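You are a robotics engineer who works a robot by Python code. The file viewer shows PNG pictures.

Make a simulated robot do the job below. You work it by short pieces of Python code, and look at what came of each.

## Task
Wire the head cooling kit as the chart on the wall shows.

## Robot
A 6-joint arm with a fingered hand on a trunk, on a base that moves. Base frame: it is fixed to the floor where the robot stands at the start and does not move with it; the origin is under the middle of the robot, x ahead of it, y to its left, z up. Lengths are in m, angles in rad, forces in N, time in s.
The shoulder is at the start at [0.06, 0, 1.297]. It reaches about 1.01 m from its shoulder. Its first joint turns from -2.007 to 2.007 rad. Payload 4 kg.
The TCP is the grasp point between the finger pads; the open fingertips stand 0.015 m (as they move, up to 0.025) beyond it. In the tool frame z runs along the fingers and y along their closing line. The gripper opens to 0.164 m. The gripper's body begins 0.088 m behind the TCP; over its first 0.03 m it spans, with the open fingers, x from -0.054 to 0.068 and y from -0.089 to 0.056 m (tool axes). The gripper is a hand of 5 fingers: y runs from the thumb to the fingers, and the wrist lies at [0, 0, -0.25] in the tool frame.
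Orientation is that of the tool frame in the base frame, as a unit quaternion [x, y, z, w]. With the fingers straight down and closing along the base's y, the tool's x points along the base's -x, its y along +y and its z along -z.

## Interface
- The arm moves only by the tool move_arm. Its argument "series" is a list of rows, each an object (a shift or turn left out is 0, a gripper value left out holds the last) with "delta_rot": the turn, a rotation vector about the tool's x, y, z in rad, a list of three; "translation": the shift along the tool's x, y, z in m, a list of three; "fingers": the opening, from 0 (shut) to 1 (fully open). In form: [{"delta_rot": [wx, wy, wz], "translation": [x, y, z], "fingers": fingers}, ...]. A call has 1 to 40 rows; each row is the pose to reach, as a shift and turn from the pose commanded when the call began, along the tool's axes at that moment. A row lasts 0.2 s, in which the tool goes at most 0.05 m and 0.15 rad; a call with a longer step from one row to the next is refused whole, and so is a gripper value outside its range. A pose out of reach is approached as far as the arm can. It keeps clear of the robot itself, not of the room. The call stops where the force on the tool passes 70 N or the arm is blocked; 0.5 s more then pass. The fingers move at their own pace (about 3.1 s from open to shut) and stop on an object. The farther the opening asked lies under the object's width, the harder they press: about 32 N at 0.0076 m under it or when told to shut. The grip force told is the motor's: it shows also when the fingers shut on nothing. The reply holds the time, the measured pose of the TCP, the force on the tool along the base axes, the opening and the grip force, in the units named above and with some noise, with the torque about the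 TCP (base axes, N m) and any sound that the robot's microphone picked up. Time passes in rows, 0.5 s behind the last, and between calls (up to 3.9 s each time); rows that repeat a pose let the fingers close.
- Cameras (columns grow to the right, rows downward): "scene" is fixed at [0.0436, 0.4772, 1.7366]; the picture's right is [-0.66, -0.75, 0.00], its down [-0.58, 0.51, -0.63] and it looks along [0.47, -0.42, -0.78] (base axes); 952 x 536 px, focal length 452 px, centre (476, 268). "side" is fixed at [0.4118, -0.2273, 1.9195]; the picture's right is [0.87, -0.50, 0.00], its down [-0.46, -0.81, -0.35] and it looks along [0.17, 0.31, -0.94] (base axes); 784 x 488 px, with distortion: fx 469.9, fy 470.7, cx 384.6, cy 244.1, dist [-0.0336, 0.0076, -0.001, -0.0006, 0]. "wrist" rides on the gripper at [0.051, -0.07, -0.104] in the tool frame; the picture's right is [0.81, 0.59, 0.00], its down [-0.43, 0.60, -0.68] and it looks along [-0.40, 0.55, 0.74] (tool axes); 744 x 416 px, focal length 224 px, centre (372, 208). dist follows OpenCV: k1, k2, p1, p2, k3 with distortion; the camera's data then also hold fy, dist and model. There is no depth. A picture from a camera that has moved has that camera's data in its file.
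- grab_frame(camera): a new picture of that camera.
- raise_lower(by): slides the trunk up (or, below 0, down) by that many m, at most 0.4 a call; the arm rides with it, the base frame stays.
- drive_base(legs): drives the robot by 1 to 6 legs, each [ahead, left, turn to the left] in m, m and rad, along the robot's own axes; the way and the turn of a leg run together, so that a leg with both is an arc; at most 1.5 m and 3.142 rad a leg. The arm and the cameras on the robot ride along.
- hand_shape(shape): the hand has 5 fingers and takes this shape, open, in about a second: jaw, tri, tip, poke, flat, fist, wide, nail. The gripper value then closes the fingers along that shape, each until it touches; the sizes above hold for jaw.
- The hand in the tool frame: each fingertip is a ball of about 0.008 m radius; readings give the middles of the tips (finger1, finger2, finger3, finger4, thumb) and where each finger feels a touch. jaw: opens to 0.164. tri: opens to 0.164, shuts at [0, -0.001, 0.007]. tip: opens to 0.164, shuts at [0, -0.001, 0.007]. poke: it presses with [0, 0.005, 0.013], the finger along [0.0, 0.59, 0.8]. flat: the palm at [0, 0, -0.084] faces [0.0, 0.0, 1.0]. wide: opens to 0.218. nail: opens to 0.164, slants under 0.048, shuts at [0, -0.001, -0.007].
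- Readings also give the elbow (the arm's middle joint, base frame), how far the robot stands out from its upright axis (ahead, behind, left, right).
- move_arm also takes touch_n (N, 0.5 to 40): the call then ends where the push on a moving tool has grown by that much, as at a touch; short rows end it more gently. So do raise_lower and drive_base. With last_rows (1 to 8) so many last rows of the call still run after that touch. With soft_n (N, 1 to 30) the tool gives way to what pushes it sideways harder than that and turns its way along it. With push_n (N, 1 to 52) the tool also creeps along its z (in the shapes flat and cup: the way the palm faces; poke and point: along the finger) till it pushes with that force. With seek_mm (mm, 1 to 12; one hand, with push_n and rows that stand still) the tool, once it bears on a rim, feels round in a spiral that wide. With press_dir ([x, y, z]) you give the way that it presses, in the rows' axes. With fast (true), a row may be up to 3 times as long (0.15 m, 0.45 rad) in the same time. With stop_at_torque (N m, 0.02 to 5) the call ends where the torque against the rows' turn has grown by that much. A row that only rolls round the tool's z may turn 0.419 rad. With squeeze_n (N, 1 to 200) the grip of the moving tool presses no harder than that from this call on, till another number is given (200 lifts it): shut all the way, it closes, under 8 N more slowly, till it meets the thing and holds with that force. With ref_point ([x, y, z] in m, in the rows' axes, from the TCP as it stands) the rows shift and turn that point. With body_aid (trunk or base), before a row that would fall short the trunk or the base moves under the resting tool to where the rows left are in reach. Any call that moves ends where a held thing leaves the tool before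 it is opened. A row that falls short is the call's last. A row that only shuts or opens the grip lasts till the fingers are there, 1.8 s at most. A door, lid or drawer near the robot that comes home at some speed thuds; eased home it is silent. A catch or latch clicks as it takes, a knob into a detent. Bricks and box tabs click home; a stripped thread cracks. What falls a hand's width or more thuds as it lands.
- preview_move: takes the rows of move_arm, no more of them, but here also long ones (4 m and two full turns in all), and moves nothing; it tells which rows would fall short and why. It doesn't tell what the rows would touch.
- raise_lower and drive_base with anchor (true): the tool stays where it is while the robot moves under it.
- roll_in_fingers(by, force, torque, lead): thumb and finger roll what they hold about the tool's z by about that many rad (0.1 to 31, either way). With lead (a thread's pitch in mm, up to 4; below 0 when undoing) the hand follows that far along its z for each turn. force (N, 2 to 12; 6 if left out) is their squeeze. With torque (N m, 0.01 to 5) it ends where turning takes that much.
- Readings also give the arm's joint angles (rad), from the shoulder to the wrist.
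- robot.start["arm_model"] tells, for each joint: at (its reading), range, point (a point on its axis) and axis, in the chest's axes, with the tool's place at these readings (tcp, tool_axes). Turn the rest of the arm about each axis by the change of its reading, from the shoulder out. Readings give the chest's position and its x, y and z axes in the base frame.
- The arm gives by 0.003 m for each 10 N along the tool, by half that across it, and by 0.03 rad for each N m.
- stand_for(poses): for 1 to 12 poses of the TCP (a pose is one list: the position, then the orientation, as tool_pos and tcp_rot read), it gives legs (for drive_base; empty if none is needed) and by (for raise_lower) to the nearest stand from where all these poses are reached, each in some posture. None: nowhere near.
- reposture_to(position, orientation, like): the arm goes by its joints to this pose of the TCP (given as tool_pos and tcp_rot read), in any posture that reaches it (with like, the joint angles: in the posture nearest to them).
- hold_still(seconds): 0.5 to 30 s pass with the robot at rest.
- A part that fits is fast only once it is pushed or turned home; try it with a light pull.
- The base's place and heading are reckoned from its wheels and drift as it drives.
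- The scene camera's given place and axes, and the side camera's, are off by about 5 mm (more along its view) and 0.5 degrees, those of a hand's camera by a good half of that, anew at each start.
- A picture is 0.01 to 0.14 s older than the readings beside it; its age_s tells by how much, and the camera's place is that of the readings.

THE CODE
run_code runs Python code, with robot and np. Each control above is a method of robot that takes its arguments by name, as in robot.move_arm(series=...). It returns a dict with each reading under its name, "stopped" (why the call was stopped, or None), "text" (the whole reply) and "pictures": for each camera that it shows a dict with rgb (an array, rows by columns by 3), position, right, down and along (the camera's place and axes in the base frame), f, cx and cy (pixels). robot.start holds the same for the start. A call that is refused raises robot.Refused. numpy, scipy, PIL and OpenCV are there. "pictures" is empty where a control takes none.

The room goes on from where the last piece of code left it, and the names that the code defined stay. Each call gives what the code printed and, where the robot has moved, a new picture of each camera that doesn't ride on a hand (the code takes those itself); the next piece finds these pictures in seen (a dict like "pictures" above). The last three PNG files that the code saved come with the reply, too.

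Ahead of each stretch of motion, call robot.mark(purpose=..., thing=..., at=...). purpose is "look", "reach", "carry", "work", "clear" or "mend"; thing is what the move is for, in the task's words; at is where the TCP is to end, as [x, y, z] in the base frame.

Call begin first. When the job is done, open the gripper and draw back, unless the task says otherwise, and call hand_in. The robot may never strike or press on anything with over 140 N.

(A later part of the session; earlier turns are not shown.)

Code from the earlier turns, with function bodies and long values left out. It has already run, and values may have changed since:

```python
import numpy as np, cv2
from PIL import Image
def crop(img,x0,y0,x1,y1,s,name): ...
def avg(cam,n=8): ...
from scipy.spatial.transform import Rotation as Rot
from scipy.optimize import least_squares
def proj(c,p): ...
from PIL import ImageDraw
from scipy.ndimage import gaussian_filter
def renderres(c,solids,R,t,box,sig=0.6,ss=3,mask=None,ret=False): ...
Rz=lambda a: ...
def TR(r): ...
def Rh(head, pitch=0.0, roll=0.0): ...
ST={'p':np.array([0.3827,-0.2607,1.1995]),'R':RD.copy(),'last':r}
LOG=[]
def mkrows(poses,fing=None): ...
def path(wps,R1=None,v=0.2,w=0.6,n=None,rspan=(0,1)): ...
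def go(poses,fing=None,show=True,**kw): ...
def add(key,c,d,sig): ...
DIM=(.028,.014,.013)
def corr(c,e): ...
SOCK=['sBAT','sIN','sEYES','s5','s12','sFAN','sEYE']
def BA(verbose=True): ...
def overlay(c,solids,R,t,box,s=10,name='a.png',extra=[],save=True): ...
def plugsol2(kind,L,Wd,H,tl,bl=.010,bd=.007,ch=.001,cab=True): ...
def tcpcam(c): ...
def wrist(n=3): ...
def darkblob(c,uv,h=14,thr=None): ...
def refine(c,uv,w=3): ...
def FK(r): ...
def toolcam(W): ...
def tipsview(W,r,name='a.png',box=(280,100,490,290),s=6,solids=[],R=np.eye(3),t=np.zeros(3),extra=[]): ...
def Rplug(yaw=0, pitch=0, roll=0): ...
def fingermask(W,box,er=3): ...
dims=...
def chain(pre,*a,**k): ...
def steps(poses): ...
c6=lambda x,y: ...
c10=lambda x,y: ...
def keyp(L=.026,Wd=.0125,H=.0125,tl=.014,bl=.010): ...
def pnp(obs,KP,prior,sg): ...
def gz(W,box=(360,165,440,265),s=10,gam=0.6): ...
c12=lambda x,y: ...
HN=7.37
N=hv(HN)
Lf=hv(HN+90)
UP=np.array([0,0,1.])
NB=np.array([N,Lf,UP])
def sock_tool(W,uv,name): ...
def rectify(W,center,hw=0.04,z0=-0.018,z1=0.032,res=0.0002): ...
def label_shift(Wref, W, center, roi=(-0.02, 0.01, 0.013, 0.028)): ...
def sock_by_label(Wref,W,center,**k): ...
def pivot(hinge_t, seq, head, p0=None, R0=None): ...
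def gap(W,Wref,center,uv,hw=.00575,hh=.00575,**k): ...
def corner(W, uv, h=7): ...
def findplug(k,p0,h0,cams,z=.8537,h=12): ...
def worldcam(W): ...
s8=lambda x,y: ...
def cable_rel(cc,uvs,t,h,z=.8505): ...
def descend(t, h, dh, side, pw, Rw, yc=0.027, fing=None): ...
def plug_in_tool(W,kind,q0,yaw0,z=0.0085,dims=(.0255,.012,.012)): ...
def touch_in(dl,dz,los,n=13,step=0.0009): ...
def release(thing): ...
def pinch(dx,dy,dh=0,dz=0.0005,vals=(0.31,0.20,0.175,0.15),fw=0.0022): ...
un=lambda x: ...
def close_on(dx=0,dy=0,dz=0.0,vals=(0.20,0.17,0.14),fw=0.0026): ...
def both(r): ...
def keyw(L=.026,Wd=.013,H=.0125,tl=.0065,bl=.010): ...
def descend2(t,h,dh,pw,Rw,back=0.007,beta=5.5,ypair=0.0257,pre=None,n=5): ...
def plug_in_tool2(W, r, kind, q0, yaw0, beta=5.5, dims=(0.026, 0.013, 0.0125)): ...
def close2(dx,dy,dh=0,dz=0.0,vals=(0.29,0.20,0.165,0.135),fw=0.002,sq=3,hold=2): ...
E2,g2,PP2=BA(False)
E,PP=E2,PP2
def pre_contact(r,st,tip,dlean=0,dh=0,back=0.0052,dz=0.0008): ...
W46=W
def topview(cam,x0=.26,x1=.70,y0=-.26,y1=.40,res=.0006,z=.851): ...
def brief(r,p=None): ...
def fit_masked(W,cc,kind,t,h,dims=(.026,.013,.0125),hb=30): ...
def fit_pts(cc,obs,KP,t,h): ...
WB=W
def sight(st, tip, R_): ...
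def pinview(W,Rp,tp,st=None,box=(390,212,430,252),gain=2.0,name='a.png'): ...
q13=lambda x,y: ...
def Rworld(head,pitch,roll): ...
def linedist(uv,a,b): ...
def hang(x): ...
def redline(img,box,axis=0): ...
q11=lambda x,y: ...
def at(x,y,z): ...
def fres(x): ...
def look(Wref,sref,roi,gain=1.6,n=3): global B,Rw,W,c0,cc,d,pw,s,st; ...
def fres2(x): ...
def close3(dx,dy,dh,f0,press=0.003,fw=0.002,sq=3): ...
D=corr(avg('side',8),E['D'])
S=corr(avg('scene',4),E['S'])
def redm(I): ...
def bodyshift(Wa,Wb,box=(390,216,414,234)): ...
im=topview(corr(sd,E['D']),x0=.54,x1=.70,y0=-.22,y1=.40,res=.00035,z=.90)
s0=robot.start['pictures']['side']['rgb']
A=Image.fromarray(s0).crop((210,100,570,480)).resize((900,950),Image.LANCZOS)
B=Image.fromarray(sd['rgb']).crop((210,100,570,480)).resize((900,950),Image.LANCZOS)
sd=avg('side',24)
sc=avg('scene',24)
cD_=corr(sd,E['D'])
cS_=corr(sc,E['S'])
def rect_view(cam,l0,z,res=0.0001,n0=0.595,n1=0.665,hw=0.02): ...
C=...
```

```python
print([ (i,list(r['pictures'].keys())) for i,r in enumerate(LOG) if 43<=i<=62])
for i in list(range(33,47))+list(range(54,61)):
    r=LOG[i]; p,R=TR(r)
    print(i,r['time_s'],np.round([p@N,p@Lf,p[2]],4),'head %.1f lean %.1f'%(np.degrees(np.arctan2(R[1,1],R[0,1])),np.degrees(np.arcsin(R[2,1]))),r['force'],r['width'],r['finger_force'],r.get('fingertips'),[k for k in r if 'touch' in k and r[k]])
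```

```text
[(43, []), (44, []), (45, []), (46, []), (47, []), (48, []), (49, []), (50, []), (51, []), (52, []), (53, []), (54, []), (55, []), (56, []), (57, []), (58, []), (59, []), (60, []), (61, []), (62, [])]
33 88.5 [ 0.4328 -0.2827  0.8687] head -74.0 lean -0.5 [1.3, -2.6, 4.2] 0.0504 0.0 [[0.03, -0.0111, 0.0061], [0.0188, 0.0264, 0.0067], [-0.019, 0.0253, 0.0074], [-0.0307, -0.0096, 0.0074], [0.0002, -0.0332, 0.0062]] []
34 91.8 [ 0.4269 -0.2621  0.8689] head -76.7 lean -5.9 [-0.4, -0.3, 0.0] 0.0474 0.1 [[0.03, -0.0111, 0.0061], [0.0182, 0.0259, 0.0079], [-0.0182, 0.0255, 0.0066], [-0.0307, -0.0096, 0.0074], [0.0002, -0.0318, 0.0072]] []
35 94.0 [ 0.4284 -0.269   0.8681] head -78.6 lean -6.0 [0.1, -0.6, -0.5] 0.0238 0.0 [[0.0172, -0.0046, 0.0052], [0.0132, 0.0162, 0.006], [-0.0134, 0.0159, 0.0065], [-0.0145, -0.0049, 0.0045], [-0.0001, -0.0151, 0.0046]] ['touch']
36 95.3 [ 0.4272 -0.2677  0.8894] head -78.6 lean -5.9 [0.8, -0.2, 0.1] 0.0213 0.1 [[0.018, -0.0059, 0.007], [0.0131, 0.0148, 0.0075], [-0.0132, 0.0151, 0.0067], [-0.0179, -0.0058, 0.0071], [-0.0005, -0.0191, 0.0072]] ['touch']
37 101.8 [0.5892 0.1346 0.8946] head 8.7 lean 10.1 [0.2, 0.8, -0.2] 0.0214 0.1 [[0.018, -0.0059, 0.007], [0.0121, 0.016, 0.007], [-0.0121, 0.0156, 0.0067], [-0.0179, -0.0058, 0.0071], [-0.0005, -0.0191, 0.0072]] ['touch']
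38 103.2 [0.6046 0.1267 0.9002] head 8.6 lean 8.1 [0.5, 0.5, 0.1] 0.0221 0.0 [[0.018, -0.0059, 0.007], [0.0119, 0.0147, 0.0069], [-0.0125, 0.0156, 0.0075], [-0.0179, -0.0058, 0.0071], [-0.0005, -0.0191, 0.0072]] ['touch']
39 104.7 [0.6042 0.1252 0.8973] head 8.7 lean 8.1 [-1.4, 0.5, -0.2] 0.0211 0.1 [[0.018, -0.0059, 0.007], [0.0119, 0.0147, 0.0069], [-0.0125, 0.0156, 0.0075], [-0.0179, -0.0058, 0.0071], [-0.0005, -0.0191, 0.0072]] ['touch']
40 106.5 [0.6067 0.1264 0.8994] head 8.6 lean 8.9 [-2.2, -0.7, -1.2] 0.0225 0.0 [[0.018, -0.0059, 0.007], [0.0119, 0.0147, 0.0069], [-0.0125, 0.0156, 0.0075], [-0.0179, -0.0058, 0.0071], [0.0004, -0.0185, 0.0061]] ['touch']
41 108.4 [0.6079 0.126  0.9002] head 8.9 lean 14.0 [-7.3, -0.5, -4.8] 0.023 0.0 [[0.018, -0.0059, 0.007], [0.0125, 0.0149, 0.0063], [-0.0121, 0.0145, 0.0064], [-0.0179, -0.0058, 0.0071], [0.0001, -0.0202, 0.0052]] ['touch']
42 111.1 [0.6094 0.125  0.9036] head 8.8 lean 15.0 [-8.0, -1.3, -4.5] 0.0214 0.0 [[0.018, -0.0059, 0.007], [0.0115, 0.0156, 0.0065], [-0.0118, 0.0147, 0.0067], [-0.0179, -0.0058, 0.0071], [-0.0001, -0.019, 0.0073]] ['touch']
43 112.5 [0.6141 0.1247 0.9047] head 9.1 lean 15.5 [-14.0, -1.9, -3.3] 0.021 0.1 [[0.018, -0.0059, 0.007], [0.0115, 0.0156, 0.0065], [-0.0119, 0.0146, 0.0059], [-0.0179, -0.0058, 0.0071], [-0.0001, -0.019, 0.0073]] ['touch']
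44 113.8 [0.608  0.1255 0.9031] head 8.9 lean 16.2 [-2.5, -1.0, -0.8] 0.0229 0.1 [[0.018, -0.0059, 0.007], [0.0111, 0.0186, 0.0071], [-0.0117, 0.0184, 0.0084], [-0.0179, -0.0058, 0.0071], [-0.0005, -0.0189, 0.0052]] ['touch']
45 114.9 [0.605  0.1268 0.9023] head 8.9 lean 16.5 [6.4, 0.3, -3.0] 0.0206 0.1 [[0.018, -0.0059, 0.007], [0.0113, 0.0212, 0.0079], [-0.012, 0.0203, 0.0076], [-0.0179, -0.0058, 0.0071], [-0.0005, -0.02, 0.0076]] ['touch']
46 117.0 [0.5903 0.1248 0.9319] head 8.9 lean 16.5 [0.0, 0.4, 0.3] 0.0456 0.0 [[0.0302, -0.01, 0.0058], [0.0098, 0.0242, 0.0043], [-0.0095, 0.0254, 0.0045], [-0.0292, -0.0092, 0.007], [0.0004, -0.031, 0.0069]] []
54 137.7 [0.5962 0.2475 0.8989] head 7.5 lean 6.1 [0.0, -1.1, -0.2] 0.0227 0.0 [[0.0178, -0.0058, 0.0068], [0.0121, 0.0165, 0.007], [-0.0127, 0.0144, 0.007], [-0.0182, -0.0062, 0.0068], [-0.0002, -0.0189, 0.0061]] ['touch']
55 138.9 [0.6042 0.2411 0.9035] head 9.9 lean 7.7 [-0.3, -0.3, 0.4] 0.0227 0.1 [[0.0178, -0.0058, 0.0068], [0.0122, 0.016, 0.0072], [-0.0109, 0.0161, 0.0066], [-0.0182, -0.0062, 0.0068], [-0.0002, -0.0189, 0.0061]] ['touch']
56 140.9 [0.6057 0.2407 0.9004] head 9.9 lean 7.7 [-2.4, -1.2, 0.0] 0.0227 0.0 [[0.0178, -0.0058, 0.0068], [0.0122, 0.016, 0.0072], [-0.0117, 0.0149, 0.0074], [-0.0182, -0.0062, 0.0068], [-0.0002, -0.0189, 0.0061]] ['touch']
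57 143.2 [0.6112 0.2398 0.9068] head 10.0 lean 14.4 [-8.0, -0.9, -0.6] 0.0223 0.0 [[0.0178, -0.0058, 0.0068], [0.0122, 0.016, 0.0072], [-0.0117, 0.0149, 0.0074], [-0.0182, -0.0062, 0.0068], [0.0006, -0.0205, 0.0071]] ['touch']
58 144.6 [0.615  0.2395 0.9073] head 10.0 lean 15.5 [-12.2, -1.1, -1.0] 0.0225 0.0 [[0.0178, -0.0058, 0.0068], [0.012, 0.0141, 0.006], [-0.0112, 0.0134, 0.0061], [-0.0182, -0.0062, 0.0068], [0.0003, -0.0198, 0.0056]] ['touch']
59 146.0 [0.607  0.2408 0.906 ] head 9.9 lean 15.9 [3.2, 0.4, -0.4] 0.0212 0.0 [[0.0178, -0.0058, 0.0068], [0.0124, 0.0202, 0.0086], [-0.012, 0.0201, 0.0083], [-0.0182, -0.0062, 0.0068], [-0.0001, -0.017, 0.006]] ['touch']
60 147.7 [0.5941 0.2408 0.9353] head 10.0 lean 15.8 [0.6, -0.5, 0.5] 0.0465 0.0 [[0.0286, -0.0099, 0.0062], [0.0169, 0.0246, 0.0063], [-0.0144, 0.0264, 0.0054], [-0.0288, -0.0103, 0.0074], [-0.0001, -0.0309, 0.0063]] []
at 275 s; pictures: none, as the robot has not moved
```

```python
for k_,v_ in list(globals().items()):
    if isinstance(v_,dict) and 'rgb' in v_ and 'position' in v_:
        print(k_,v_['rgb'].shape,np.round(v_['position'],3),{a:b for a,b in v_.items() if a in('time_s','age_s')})
import os,glob
print(sorted(glob.glob('*.png')))
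```

```text
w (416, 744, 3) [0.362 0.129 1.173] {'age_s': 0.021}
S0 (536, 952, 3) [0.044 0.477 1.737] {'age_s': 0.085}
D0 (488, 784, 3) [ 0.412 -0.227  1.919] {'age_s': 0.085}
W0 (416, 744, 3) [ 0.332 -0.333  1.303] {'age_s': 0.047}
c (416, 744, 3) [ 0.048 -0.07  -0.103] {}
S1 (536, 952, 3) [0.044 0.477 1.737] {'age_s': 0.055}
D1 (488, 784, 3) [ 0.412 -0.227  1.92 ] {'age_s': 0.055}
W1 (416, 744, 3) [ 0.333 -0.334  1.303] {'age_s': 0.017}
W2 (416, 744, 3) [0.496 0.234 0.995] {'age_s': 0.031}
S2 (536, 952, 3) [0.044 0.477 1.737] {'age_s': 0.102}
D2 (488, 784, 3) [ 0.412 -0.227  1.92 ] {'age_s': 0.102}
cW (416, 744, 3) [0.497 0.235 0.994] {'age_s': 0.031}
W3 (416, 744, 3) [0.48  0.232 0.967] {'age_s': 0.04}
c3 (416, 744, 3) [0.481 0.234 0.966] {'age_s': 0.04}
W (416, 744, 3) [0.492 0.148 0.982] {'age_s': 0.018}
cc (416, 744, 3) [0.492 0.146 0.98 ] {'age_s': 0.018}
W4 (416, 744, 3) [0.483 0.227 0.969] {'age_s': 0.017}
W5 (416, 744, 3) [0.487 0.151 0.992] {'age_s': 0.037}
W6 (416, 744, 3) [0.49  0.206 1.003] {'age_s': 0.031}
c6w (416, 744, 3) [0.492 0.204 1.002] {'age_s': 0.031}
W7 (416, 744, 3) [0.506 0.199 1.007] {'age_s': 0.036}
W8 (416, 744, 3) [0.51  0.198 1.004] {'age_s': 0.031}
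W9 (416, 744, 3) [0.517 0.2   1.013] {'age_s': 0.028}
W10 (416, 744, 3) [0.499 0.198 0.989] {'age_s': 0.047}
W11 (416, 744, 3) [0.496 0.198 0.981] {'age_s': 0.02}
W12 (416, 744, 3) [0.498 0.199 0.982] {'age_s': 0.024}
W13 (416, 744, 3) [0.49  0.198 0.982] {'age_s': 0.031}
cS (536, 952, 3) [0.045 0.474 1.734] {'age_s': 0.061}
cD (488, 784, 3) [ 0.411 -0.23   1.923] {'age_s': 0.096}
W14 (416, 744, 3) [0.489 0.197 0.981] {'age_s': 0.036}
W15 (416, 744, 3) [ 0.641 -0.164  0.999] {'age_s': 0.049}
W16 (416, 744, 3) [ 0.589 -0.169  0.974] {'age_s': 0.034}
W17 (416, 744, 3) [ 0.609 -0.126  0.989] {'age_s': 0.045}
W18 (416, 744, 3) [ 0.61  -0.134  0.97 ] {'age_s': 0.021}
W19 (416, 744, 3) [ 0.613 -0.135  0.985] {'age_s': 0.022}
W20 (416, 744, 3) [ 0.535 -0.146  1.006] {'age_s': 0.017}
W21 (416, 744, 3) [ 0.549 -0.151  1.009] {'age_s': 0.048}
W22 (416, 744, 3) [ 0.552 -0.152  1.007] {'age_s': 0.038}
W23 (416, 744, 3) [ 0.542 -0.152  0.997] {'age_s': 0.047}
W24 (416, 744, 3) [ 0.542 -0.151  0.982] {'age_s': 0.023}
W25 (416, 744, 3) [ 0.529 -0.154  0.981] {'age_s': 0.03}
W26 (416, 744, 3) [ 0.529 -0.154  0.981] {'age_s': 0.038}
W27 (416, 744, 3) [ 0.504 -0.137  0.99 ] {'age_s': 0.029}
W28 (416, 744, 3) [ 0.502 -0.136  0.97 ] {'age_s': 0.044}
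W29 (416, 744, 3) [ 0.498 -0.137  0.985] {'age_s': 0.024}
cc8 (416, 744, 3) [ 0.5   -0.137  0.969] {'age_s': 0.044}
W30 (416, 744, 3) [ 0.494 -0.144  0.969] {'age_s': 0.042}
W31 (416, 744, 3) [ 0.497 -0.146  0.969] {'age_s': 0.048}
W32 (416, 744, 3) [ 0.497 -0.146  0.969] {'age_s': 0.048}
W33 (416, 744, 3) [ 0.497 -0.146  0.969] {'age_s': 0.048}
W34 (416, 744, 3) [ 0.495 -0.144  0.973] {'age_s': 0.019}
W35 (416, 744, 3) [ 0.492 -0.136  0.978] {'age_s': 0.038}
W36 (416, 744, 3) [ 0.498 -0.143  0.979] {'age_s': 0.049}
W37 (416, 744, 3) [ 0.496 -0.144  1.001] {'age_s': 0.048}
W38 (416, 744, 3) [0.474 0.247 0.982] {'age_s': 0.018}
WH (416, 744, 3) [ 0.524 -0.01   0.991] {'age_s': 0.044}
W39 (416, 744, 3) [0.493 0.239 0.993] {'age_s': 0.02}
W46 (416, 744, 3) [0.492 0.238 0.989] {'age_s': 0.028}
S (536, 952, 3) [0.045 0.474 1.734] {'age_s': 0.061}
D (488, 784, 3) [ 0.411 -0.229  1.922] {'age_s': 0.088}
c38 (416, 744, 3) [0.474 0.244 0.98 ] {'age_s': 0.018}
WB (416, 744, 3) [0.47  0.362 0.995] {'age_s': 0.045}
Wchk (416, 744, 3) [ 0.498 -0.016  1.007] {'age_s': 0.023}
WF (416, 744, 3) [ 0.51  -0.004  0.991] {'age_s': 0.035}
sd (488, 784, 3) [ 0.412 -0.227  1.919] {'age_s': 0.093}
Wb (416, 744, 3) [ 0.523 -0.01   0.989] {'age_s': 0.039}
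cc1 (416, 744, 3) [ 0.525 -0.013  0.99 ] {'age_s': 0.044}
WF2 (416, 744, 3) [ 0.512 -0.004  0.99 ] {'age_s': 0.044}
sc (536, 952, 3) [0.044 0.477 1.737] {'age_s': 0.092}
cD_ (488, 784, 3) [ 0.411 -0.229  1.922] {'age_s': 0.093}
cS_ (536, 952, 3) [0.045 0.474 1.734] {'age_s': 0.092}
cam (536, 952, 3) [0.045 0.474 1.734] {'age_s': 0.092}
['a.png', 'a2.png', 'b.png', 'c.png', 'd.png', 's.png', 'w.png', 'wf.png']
at 275 s; pictures: none, as the robot has not moved
```

```python
lIN=PP2['sIN']@Lf
ims=[rect_view(c_,lIN,0.9006,hw=0.015) for c_ in (D,cD_,S,cS_)]
C=Image.new('RGB',(sum(i.width for i in ims),ims[0].height)); x=0
for i in ims: C.paste(i,(x,0)); x+=i.width
C.save('a.png')
C=Image.new('RGB',(1680,1000))
for j,Wk in enumerate((W46,WB)):
    C.paste(Image.fromarray(Wk['rgb']).crop((260,90,470,300)).resize((840,840),Image.LANCZOS),(840*j,0))
C.save('b.png')
# two-camera fit, bodies of both white plugs
solW=plugsol2('white',.026,.013,.0125,.0001,.010,.007,cab=False)
def fit2(key,kind='white',sol=solW,x0=(0,0,0,0,0)):
    s=np.array(PP2[key]); c0_=s-0.013*N
    boxes=[]
    for c_ in (cD_,cS_):
        u=np.round(proj(c_,c0_-0.008*N)).astype(int); boxes.append((u[0]-8,u[1]-8,u[0]+9,u[1]+9))
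    def un(x):
        return Rz(np.radians(HN+2*x[3]))@Rot.from_rotvec([0,-np.radians(2*x[4]),0]).as_matrix(),c0_+1e-3*(x[0]*N+x[1]*Lf+x[2]*UP)
    f=lambda x:np.concatenate([renderres(c_,sol,*un(x),b_,sig=.5) for c_,b_ in zip((cD_,cS_),boxes)])
    rr=least_squares(f,np.array(x0,float)+0.01,loss='soft_l1',f_scale=10,max_nfev=30,diff_step=None)
    print(key,'dn,dl,dz mm',np.round(rr.x[:3],1),'yaw %.1f pitch %.1f'%(2*rr.x[3],2*rr.x[4])); return un(rr.x)
fit2('sBAT'); RI,tI=fit2('sIN',x0=(-3,0,0,3,0))
print(NB)
```

```text
sBAT dn,dl,dz mm [-2.1  0.6  0.9] yaw 0.1 pitch -6.4
sIN dn,dl,dz mm [-4.2 -1.5 -0.2] yaw 4.2 pitch -2.0
[[ 0.9917  0.1283  0.    ]
 [-0.1283  0.9917  0.    ]
 [ 0.      0.      1.    ]]
at 275 s; pictures: a.png, b.png
```

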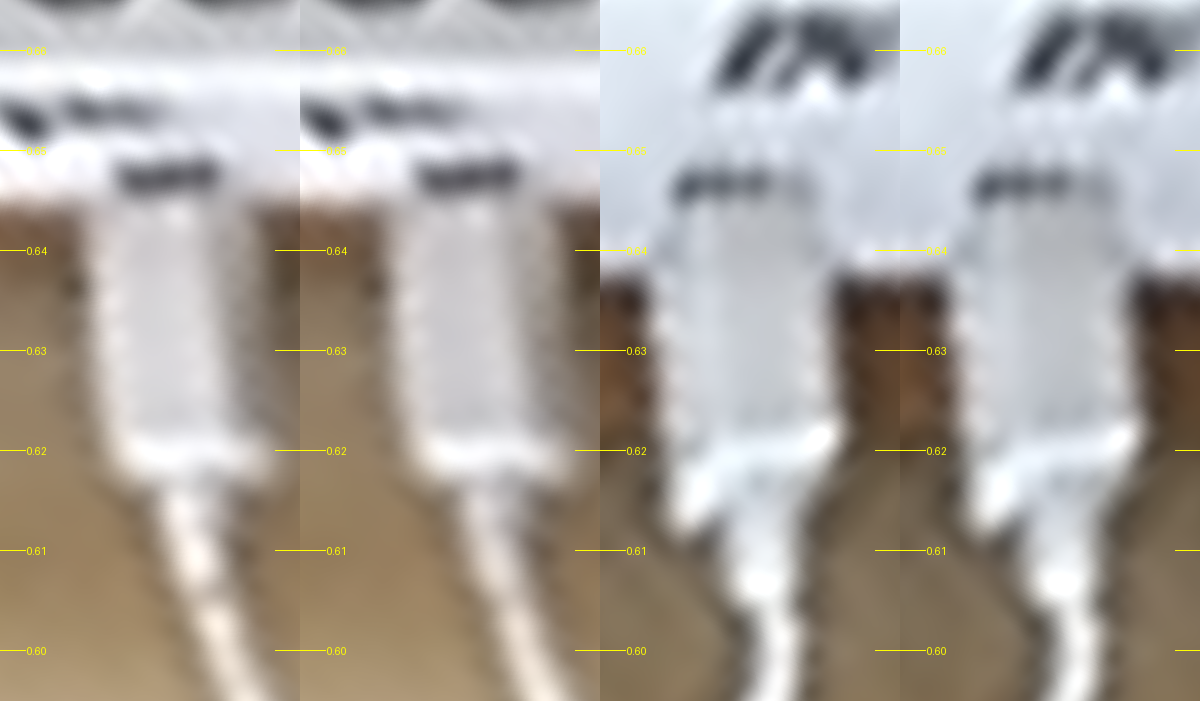

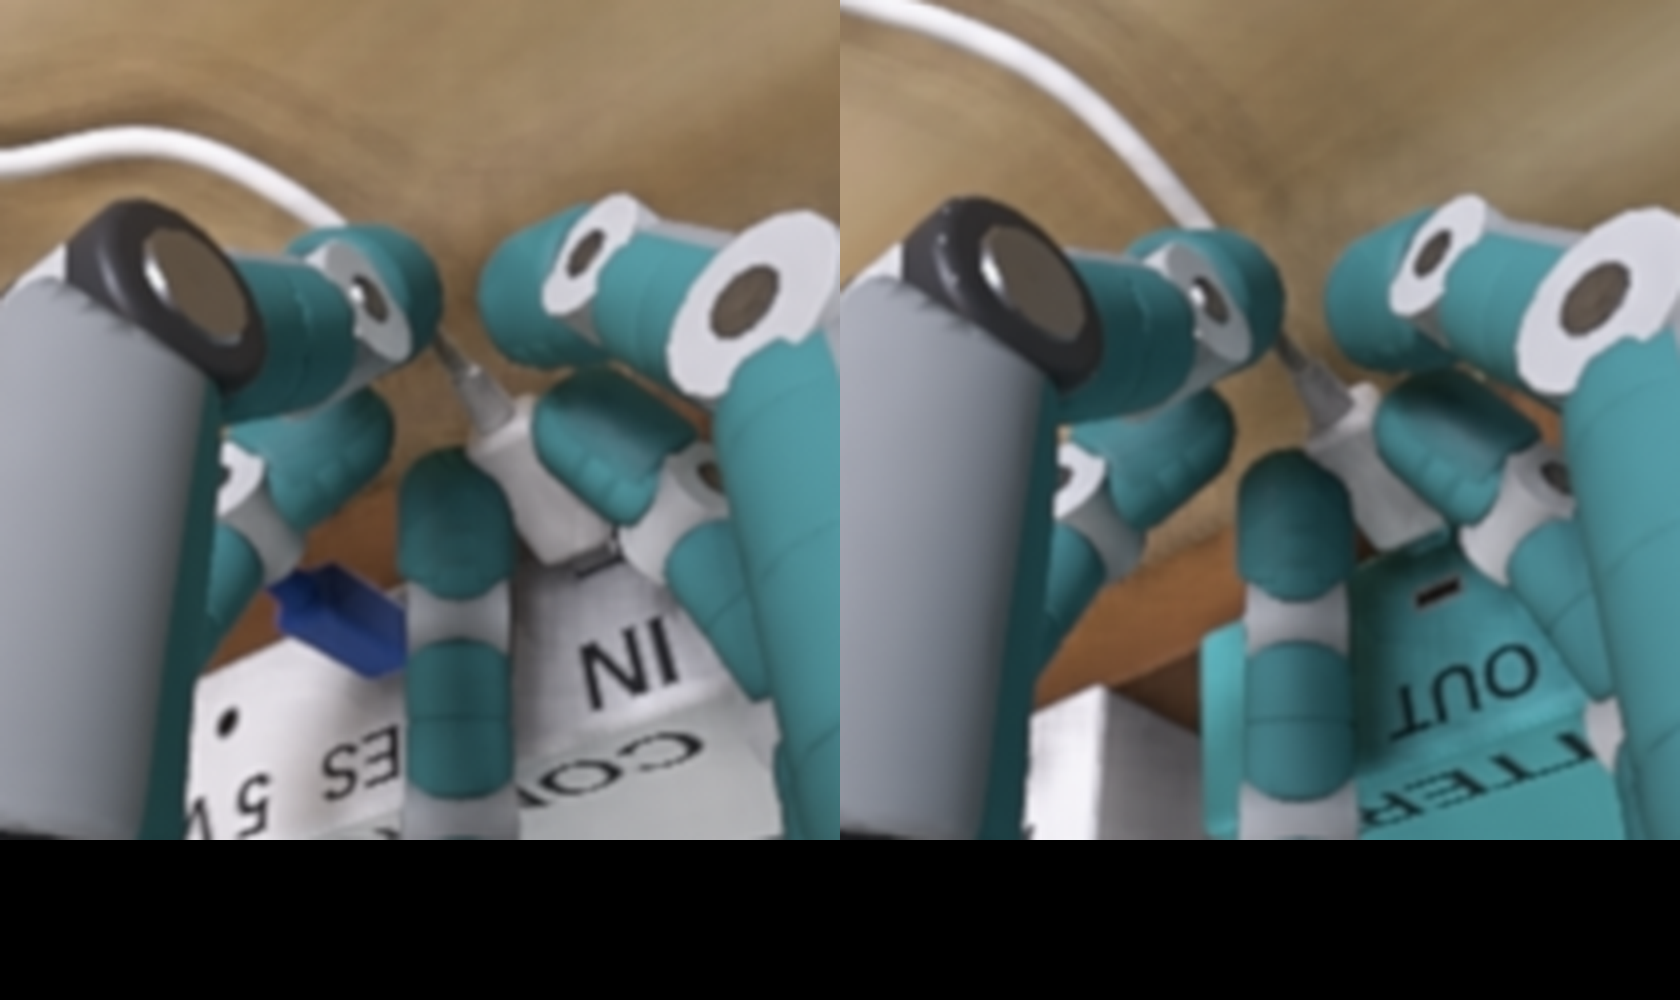

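```python
for i in (12,13,14,26,27,28,45,46,47,59,60,61,85,86,87,96,97):
    r=LOG[i]; p,R=TR(r); ft=np.array(r['fingertips']); pw_=(p+ft@R.T)@NB.T
    print(i,r['time_s'],'lean %.1f'%np.degrees(np.arcsin(R[2,1])),r['force'],'w',r['width'],ft[1:3].tolist(),'pair nlz',np.round(pw_[1:3].mean(0),4),r.get('heard'))
print()
for i in (8,9,10,11,23,24,25,42,43,44,57,58,83,84,94,95):
    r=LOG[i]; p,R=TR(r); ft=np.array(r['fingertips']); pw_=(p+ft@R.T)@NB.T
    print(i,r['time_s'],'lean %.1f'%np.degrees(np.arcsin(R[2,1])),np.round(NB@r['force'],1),'tq',np.round(NB@r['torque'],2),'pair nlz',np.round(pw_[1:3].mean(0),4),'sep %.4f'%(ft[1,0]-ft[2,0]),r.get('heard'))
# cable of the IN plug: brightest ridge in each rectified view, for trial heights
def ridge(cam,n_,z,l0,hw=0.03):
    ls=np.arange(l0-hw,l0+hw,0.0002); Pw=n_*N+ls[:,None]*Lf+z*UP
    uv=proj(cam,Pw).astype(np.float32)-.5
    I=cv2.remap(cam['rgb'][...,2],uv[None,:,0],uv[None,:,1],cv2.INTER_CUBIC)[0].astype(float)
    I=gaussian_filter(I,5); return ls[I.argmax()],I.max()
lprev=0.123
for n_ in np.arange(0.608,0.545,-0.008):
    best=None
    for z in np.arange(0.848,0.90,0.001):
        a_,ia=ridge(cD_,n_,z,lprev,0.015); b_,ib=ridge(cS_,n_,z,lprev,0.015)
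        if min(ia,ib)>130 and (best is None or abs(a_-b_)<best[0]): best=(abs(a_-b_),z,(a_+b_)/2)
    if best: lprev=best[2]; print('cable n %.3f l %.4f z %.3f miss %.1f'%(n_,best[2],best[1],best[0]*1e3))
```

```text
12 36.4 lean 18.0 [4.2, 1.9, -3.5] w 0.0176 [[0.0118, 0.0152, 0.0088], [-0.0103, 0.0172, 0.0083]] pair nlz [0.6247 0.0794 0.9021] None
13 38.7 lean 18.1 [0.2, 0.3, 0.2] w 0.0472 [[0.0127, 0.0269, 0.0056], [-0.0135, 0.0266, 0.0054]] pair nlz [0.6197 0.0794 0.9381] None
14 43.5 lean -0.8 [-0.2, 0.9, -0.7] w 0.1638 [[0.0531, 0.0735, 0.007], [-0.0531, 0.0729, 0.0071]] pair nlz [ 0.5498 -0.39    0.8985] None
26 71.7 lean 18.0 [8.4, 3.2, -3.2] w 0.0187 [[0.0121, 0.0179, 0.0081], [-0.0106, 0.0186, 0.0089]] pair nlz [ 0.6247 -0.2682  0.9027] None
27 73.8 lean 18.2 [0.4, 0.3, -0.4] w 0.0457 [[0.0116, 0.0283, 0.0046], [-0.0124, 0.0269, 0.005]] pair nlz [ 0.6157 -0.2714  0.9371] None
28 77.4 lean -0.3 [-0.8, -0.1, -0.6] w 0.0548 [[0.021, 0.0294, 0.0076], [-0.0208, 0.0287, 0.0071]] pair nlz [ 0.439  -0.3033  0.8787] None
45 114.9 lean 16.5 [6.4, 0.3, -3.0] w 0.0206 [[0.0113, 0.0212, 0.0079], [-0.012, 0.0203, 0.0076]] pair nlz [0.6271 0.1271 0.9008] None
46 117.0 lean 16.5 [0.0, 0.4, 0.3] w 0.0456 [[0.0098, 0.0242, 0.0043], [-0.0095, 0.0254, 0.0045]] pair nlz [0.6153 0.1256 0.9347] None
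47 121.0 lean -5.5 [-1.0, -0.4, -0.5] w 0.0459 [[0.0183, 0.0245, 0.0054], [-0.0179, 0.0247, 0.0058]] pair nlz [0.3657 0.1515 0.882 ] None
59 146.0 lean 15.9 [3.2, 0.4, -0.4] w 0.0212 [[0.0124, 0.0202, 0.0086], [-0.012, 0.0201, 0.0083]] pair nlz [0.6287 0.242  0.9034] None
60 147.7 lean 15.8 [0.6, -0.5, 0.5] w 0.0465 [[0.0169, 0.0246, 0.0063], [-0.0144, 0.0264, 0.0054]] pair nlz [0.6201 0.2432 0.9366] None
61 152.0 lean -5.7 [-0.3, 0.0, -1.3] w 0.0464 [[0.0183, 0.0249, 0.007], [-0.0189, 0.0246, 0.0067]] pair nlz [ 0.3588 -0.1457  0.8775] None
85 236.0 lean 18.4 [4.6, -0.8, -1.7] w 0.0217 [[0.0124, 0.0215, 0.0075], [-0.0121, 0.0207, 0.0078]] pair nlz [ 0.6288 -0.1237  0.902 ] None
86 237.9 lean 18.3 [-0.8, -0.6, -0.5] w 0.0447 [[0.011, 0.0272, 0.0062], [-0.0136, 0.0261, 0.0062]] pair nlz [ 0.6224 -0.1241  0.9346] None
87 243.2 lean -5.6 [0.1, 0.4, 0.0] w 0.0447 [[0.0183, 0.0237, 0.0079], [-0.0184, 0.0247, 0.0077]] pair nlz [0.3757 0.1729 0.8753] None
96 269.4 lean 17.5 [3.6, 1.3, -0.4] w 0.0229 [[0.0126, 0.0211, 0.0087], [-0.0122, 0.0211, 0.008]] pair nlz [0.6302 0.0328 0.9021] None
97 271.1 lean 17.4 [0.3, -0.1, -0.5] w 0.0459 [[0.0124, 0.026, 0.0042], [-0.0129, 0.0265, 0.0058]] pair nlz [0.6199 0.0344 0.9356] None

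8 30.1 lean 13.0 [-12.4   0.3  -3.4] tq [0.02 0.25 0.02] pair nlz [0.6196 0.0778 0.9021] sep 0.0227 None
9 32.0 lean 17.2 [-14.9   0.7  -2.4] tq [0.   0.24 0.03] pair nlz [0.626  0.0801 0.9009] sep 0.0229 snap
10 33.1 lean 17.1 [-23.    1.8  -1.6] tq [0.01 0.27 0.03] pair nlz [0.6255 0.0785 0.9016] sep 0.0238 None
11 34.8 lean 17.7 [-4.9  0.8 -2.1] tq [ 0.05  0.17 -0.02] pair nlz [0.6252 0.0789 0.9019] sep 0.0225 None
23 66.0 lean 9.3 [-5.6  0.4 -2.2] tq [-0.02  0.21  0.  ] pair nlz [ 0.6201 -0.2701  0.9024] sep 0.0236 None
24 68.5 lean 17.2 [-20.4   0.   -0.3] tq [-0.03  0.25 -0.02] pair nlz [ 0.6268 -0.2695  0.9023] sep 0.0248 snap
25 70.4 lean 17.8 [-3.   0.8 -1.6] tq [ 0.01  0.13 -0.01] pair nlz [ 0.6265 -0.2686  0.9028] sep 0.0217 None
42 111.1 lean 15.0 [-8.1 -0.3 -4.5] tq [-0.04  0.26  0.01] pair nlz [0.6257 0.1252 0.9011] sep 0.0233 None
43 112.5 lean 15.5 [-14.1  -0.1  -3.3] tq [0.   0.25 0.06] pair nlz [0.6303 0.1249 0.9028] sep 0.0234 snap
44 113.8 lean 16.2 [-2.6 -0.7 -0.8] tq [-0.01  0.12 -0.03] pair nlz [0.628  0.1258 0.9008] sep 0.0228 None
57 143.2 lean 14.4 [-8.   0.1 -0.6] tq [-0.01  0.16  0.02] pair nlz [0.628  0.2408 0.9036] sep 0.0239 None
58 144.6 lean 15.5 [-12.2   0.5  -1. ] tq [0.02 0.05 0.02] pair nlz [0.6298 0.2406 0.9051] sep 0.0232 snap
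83 228.0 lean 12.8 [-5.3 -1.2 -2.8] tq [-0.02  0.22 -0.05] pair nlz [ 0.6244 -0.1232  0.9023] sep 0.0238 None
84 234.5 lean 17.6 [-14.9  -1.7  -2.3] tq [ 0.04  0.01 -0.19] pair nlz [ 0.63   -0.1243  0.9016] sep 0.0242 snap
94 261.8 lean 12.8 [-4.7 -0.2 -2.6] tq [-0.05  0.09  0.01] pair nlz [0.6233 0.0325 0.9012] sep 0.0250 None
95 267.9 lean 16.5 [-12.7   0.5  -3.5] tq [ 0.01  0.18 -0.01] pair nlz [0.6298 0.0332 0.9041] sep 0.0241 snap
cable n 0.608 l 0.1224 z 0.896 miss 0.0
cable n 0.600 l 0.1205 z 0.893 miss 0.2
cable n 0.592 l 0.1200 z 0.887 miss 0.2
cable n 0.584 l 0.1189 z 0.881 miss 0.2
cable n 0.576 l 0.1177 z 0.876 miss 0.0
cable n 0.568 l 0.1164 z 0.871 miss 0.2
cable n 0.560 l 0.1145 z 0.866 miss 0.2
cable n 0.552 l 0.1115 z 0.863 miss 0.0
at 275 s; pictures: none, as the robot has not moved
```

```python
W2N=lambda n_,l_,z:n_*N+l_*Lf+z*UP
RI_=Rh(HN+0.5,15.0)
pair_open=np.array([0,0.025,0.007])
hovI=W2N(0.622,0.124,0.921)-RI_@pair_open
ps=path([hovI-0.03*N+0.04*UP,hovI],RI_,n=16,rspan=(0,0.85))
print(steps(ps),hovI); pv=robot.preview_move(series=mkrows(ps,0.28)); print(pv['text'])
assert 'every row is in reach' in pv['text']
robot.mark(purpose='mend',thing='white plug in controller IN',at=hovI.tolist())
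r=go(ps,0.28,squeeze_n=200)
W=wrist(4)
p,R=TR(r); ft=np.array(r['fingertips']); print('tips nlz',np.round((p+ft@R.T)@NB.T,4))
cc,pw,Rw=worldcam(W); print('tips nlz by camera frame',np.round((pw+ft@Rw.T)@NB.T,4))
Image.fromarray(W['rgb']).crop((240,80,520,300)).resize((1400,1100),Image.LANCZOS).save('w.png')
```

```text
(np.float64(0.021387425188292456), np.float64(0.02568078042337439)) [0.5752 0.1992 0.9213]
every row is in reach
fingertips at the last pose, as now bent (base frame): [[0.538, 0.28, 0.907], [0.638, 0.262, 0.934], [0.653, 0.157, 0.934], [0.562, 0.112, 0.907], [0.491, 0.188, 0.891]]
time_s: 278.6
tool_pos: [0.5736, 0.2005, 0.9216]
tcp_rot: [0.65, 0.749, 0.099, 0.086]
force: [-0.4, 0.0, -0.7]
torque: [0.01, 0.04, 0.0]
width: 0.0453
finger_force: 0.1
shape: jaw
fingertips: [[0.0297, -0.0102, 0.0059], [0.0175, 0.0252, 0.0071], [-0.0174, 0.0255, 0.0069], [-0.0291, -0.0093, 0.0067], [-0.0001, -0.0308, 0.0071]]
joint angles: [-0.4, 0.801, 0.0, 1.906, -0.356, 0.187, 0.597]
elbow: [0.3196, 0.1122, 1.5153]
joints allow a turn about the tool's z of: [2.443, -3.665]
trunk travel left (down, up): [-0.825, 0.165]
robot x, y, heading: [0.0018, -0.0023, -0.0]
stands out: [0.632, 0.308, 0.308, 0.308]
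chest position: [0.002, 0.0024, 1.2966]
chest axes: [[1.0, 0.0, -0.0016], [0.0, 1.0, -0.0017], [0.0016, 0.0017, 1.0]]
cmd err mm [-1.6397  1.2911  0.309 ] rot err deg [ 0.0018 -0.0657  0.2246]
tips nlz [[0.5859 0.1549 0.9132]
 [0.6205 0.1431 0.9213]
 [0.6212 0.1082 0.9216]
 [0.5877 0.0961 0.9127]
 [0.5667 0.1248 0.9067]]
tips nlz by camera frame [[0.5844 0.1545 0.9113]
 [0.6191 0.1428 0.9194]
 [0.6198 0.1079 0.9196]
 [0.5863 0.0958 0.9107]
 [0.5653 0.1245 0.9048]]
at 279 s; pictures: scene, side, w.png
```

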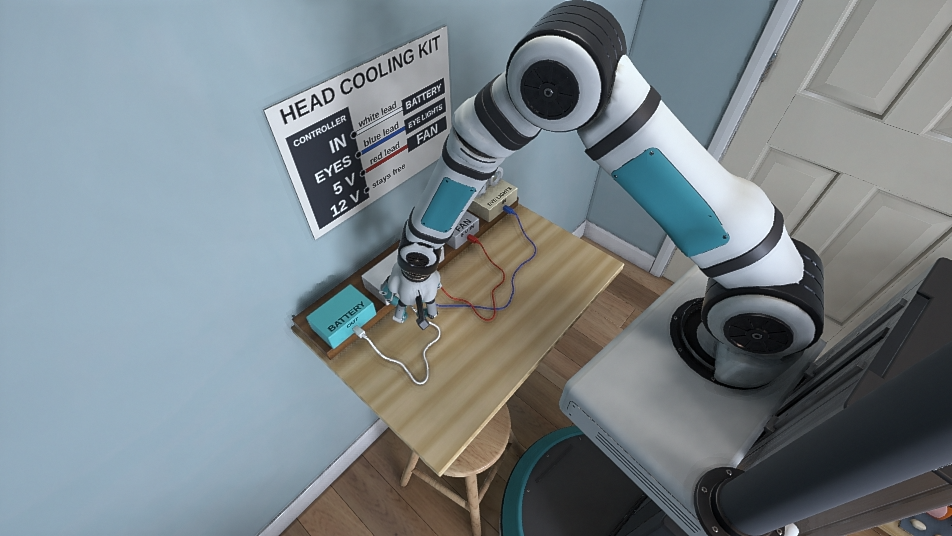

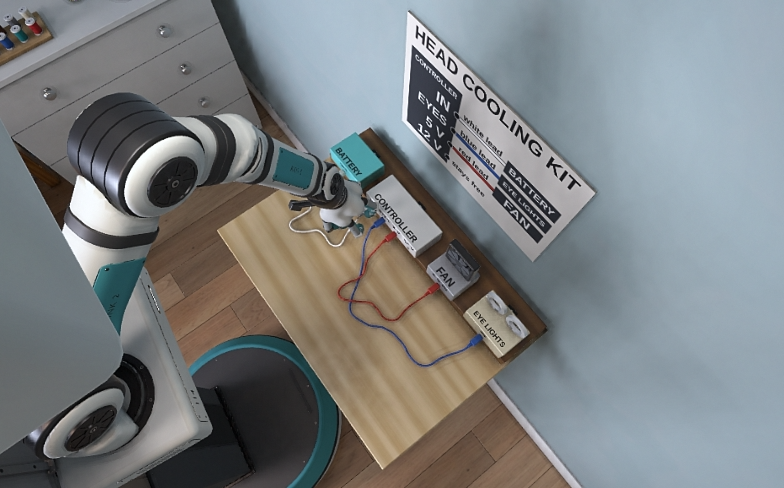

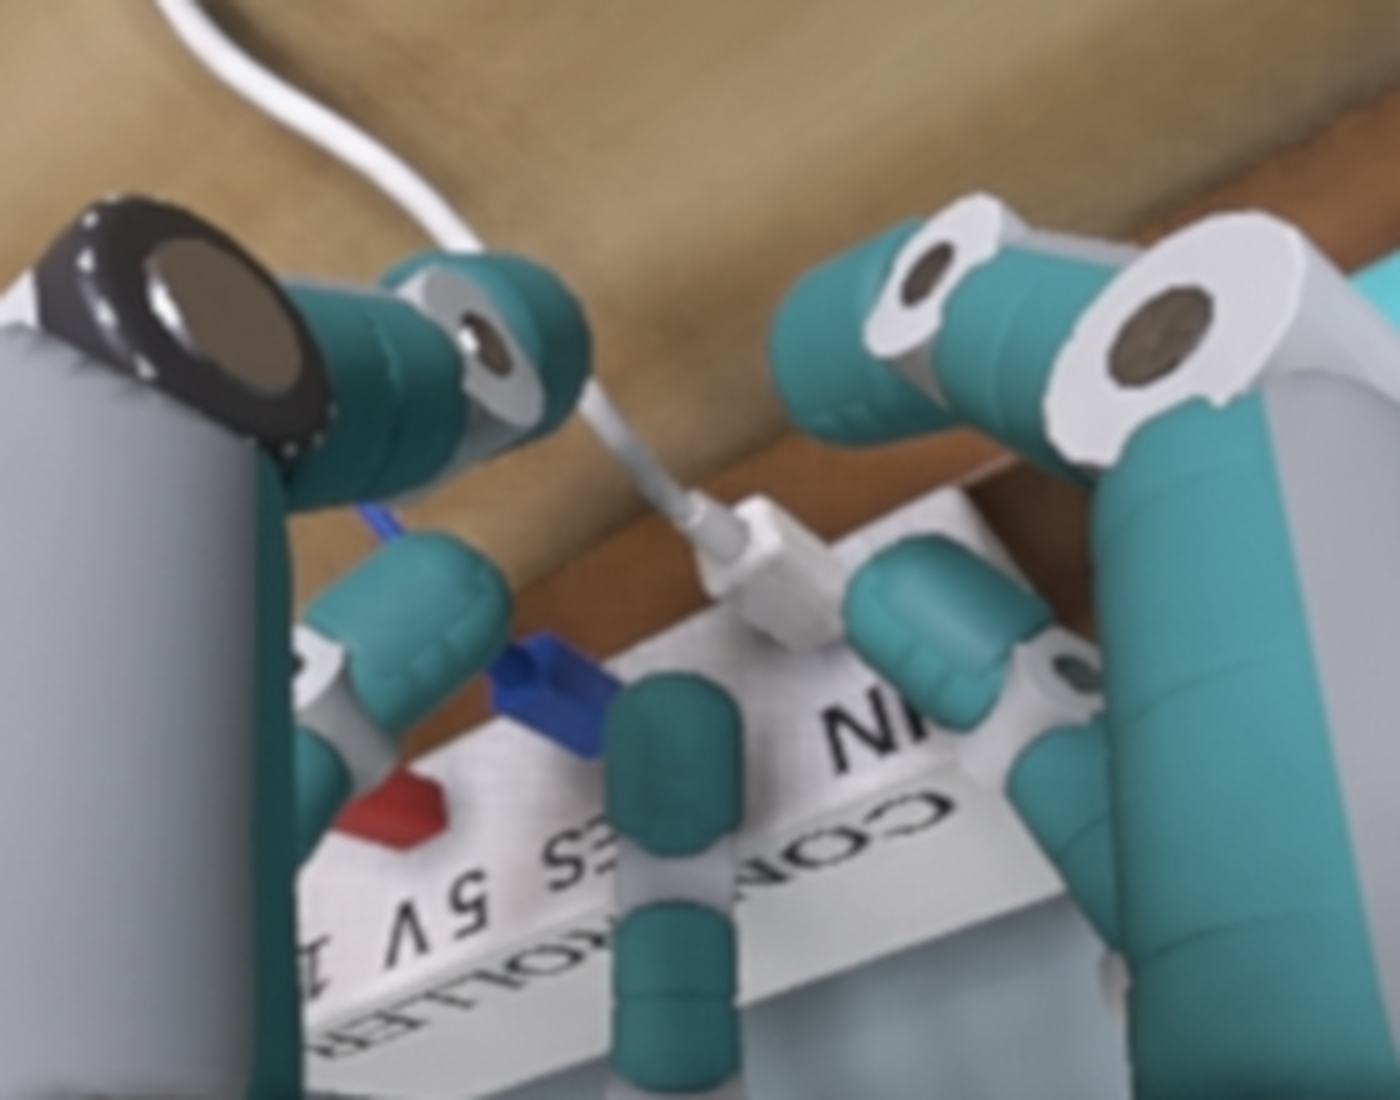

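```python
RIp=Rz(np.radians(HN+5)); tIp=W2N(0.634,0.1243,0.8956)
x0,y0=np.round(proj(cc,tIp-0.004*N)).astype(int); box=(x0-24,y0-24,x0+24,y0+22); m=fingermask(W,box)
solI=plugsol2('white',.026,.013,.0125,.0001,.010,.007,cab=False)
un=lambda x:(Rz(np.radians(HN+5+2*x[2])),tIp+1e-3*(x[0]*Lf+x[1]*UP))
rr=least_squares(lambda x:renderres(cc,solI,*un(x),box,sig=.6,mask=m),np.zeros(3)+.01,loss='soft_l1',f_scale=8,max_nfev=30)
print(rr.x); RIf,tIf=un(rr.x); print('plug nlz (camera frame)',NB@tIf,'yaw',5+2*rr.x[2])
overlay(cc,solI,RIf,tIf,box,18,name='b.png')
print('pair (camera frame)',((pw+ft@Rw.T)@NB.T)[1:3].mean(0),'cmd pair',NB@(ST['p']+ST['R']@pair_open))
```

```text
[-0.553  -0.3558  0.4743]
plug nlz (camera frame) [0.634  0.1237 0.8952] yaw 5.948537473163083
pair (camera frame) [0.6194 0.1254 0.9195] cmd pair [0.622 0.124 0.921]
at 279 s; pictures: b.png
```

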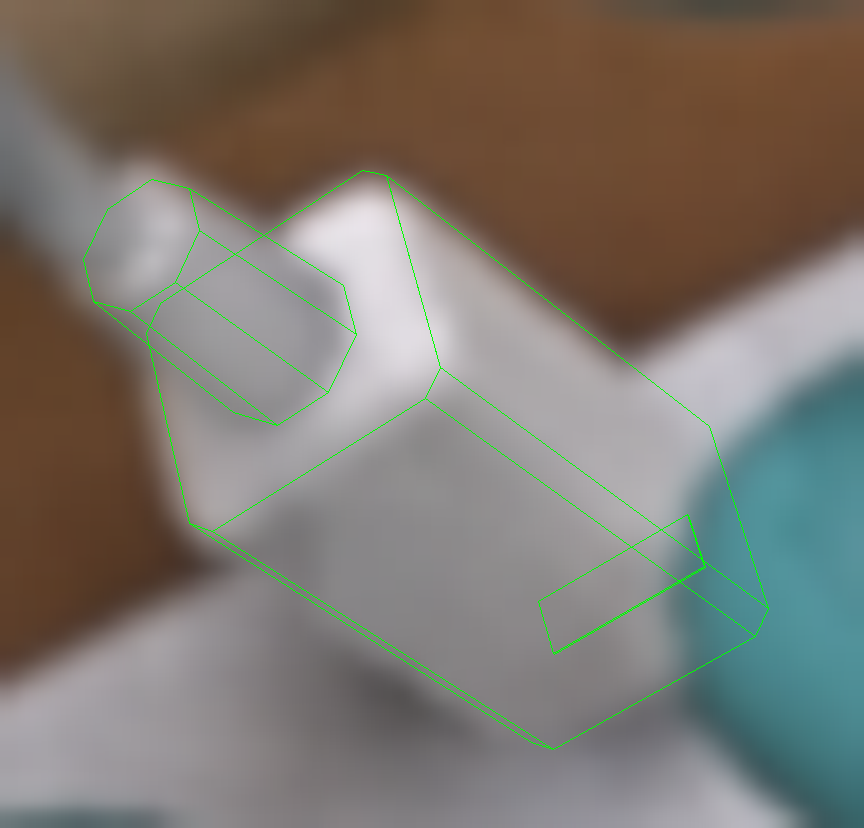

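```python
R=ST['R']; a=ST['p']+W2N(0.0060,-0.0016,-0.0230)
Y=R[:,1]
endp=a+0.0095*Y
robot.mark(purpose='mend',thing='white plug in controller IN',at=endp.tolist())
r=go(path([ST['p']+W2N(0.003,-0.0014,-0.009),a],R,n=5),0.28,show=False,touch_n=3); brief(r)
def pairw(r):
    p,R=TR(r); ft=np.array(r['fingertips']); return np.round(((p+ft@R.T)@NB.T)[1:3].mean(0),4)
print(pairw(r))
if not r['stopped']:
    r=go([(a+k*0.0095*Y,R) for k in (.25,.55,.85,1,1,1)],[.24,.20,.165,.135,.135,.135],squeeze_n=5,show=False); brief(r); print(pairw(r))
W=wrist(4); Image.fromarray(W['rgb']).crop((240,80,520,300)).resize((1400,1100),Image.LANCZOS).save('w.png')
```

```text
None | heard None | F [-0.5  0.4  0.1] | tips [[0.0175, 0.0252, 0.0071], [-0.0174, 0.0255, 0.0069]] | touch None | pos [0.5804, 0.1998, 0.8991]
[0.6275 0.1241 0.8989]
None | heard None | F [-0.2 -0.3  0.2] | tips [[0.0114, 0.014, 0.0062], [-0.0142, 0.017, 0.0084]] | touch [None, [0.0056, 0.0153, 0.0066], [-0.008, 0.0158, 0.0074], None, None] | pos [0.5899, 0.2005, 0.9008]
[0.6276 0.122  0.8978]
at 282 s; pictures: scene, side, w.png
```

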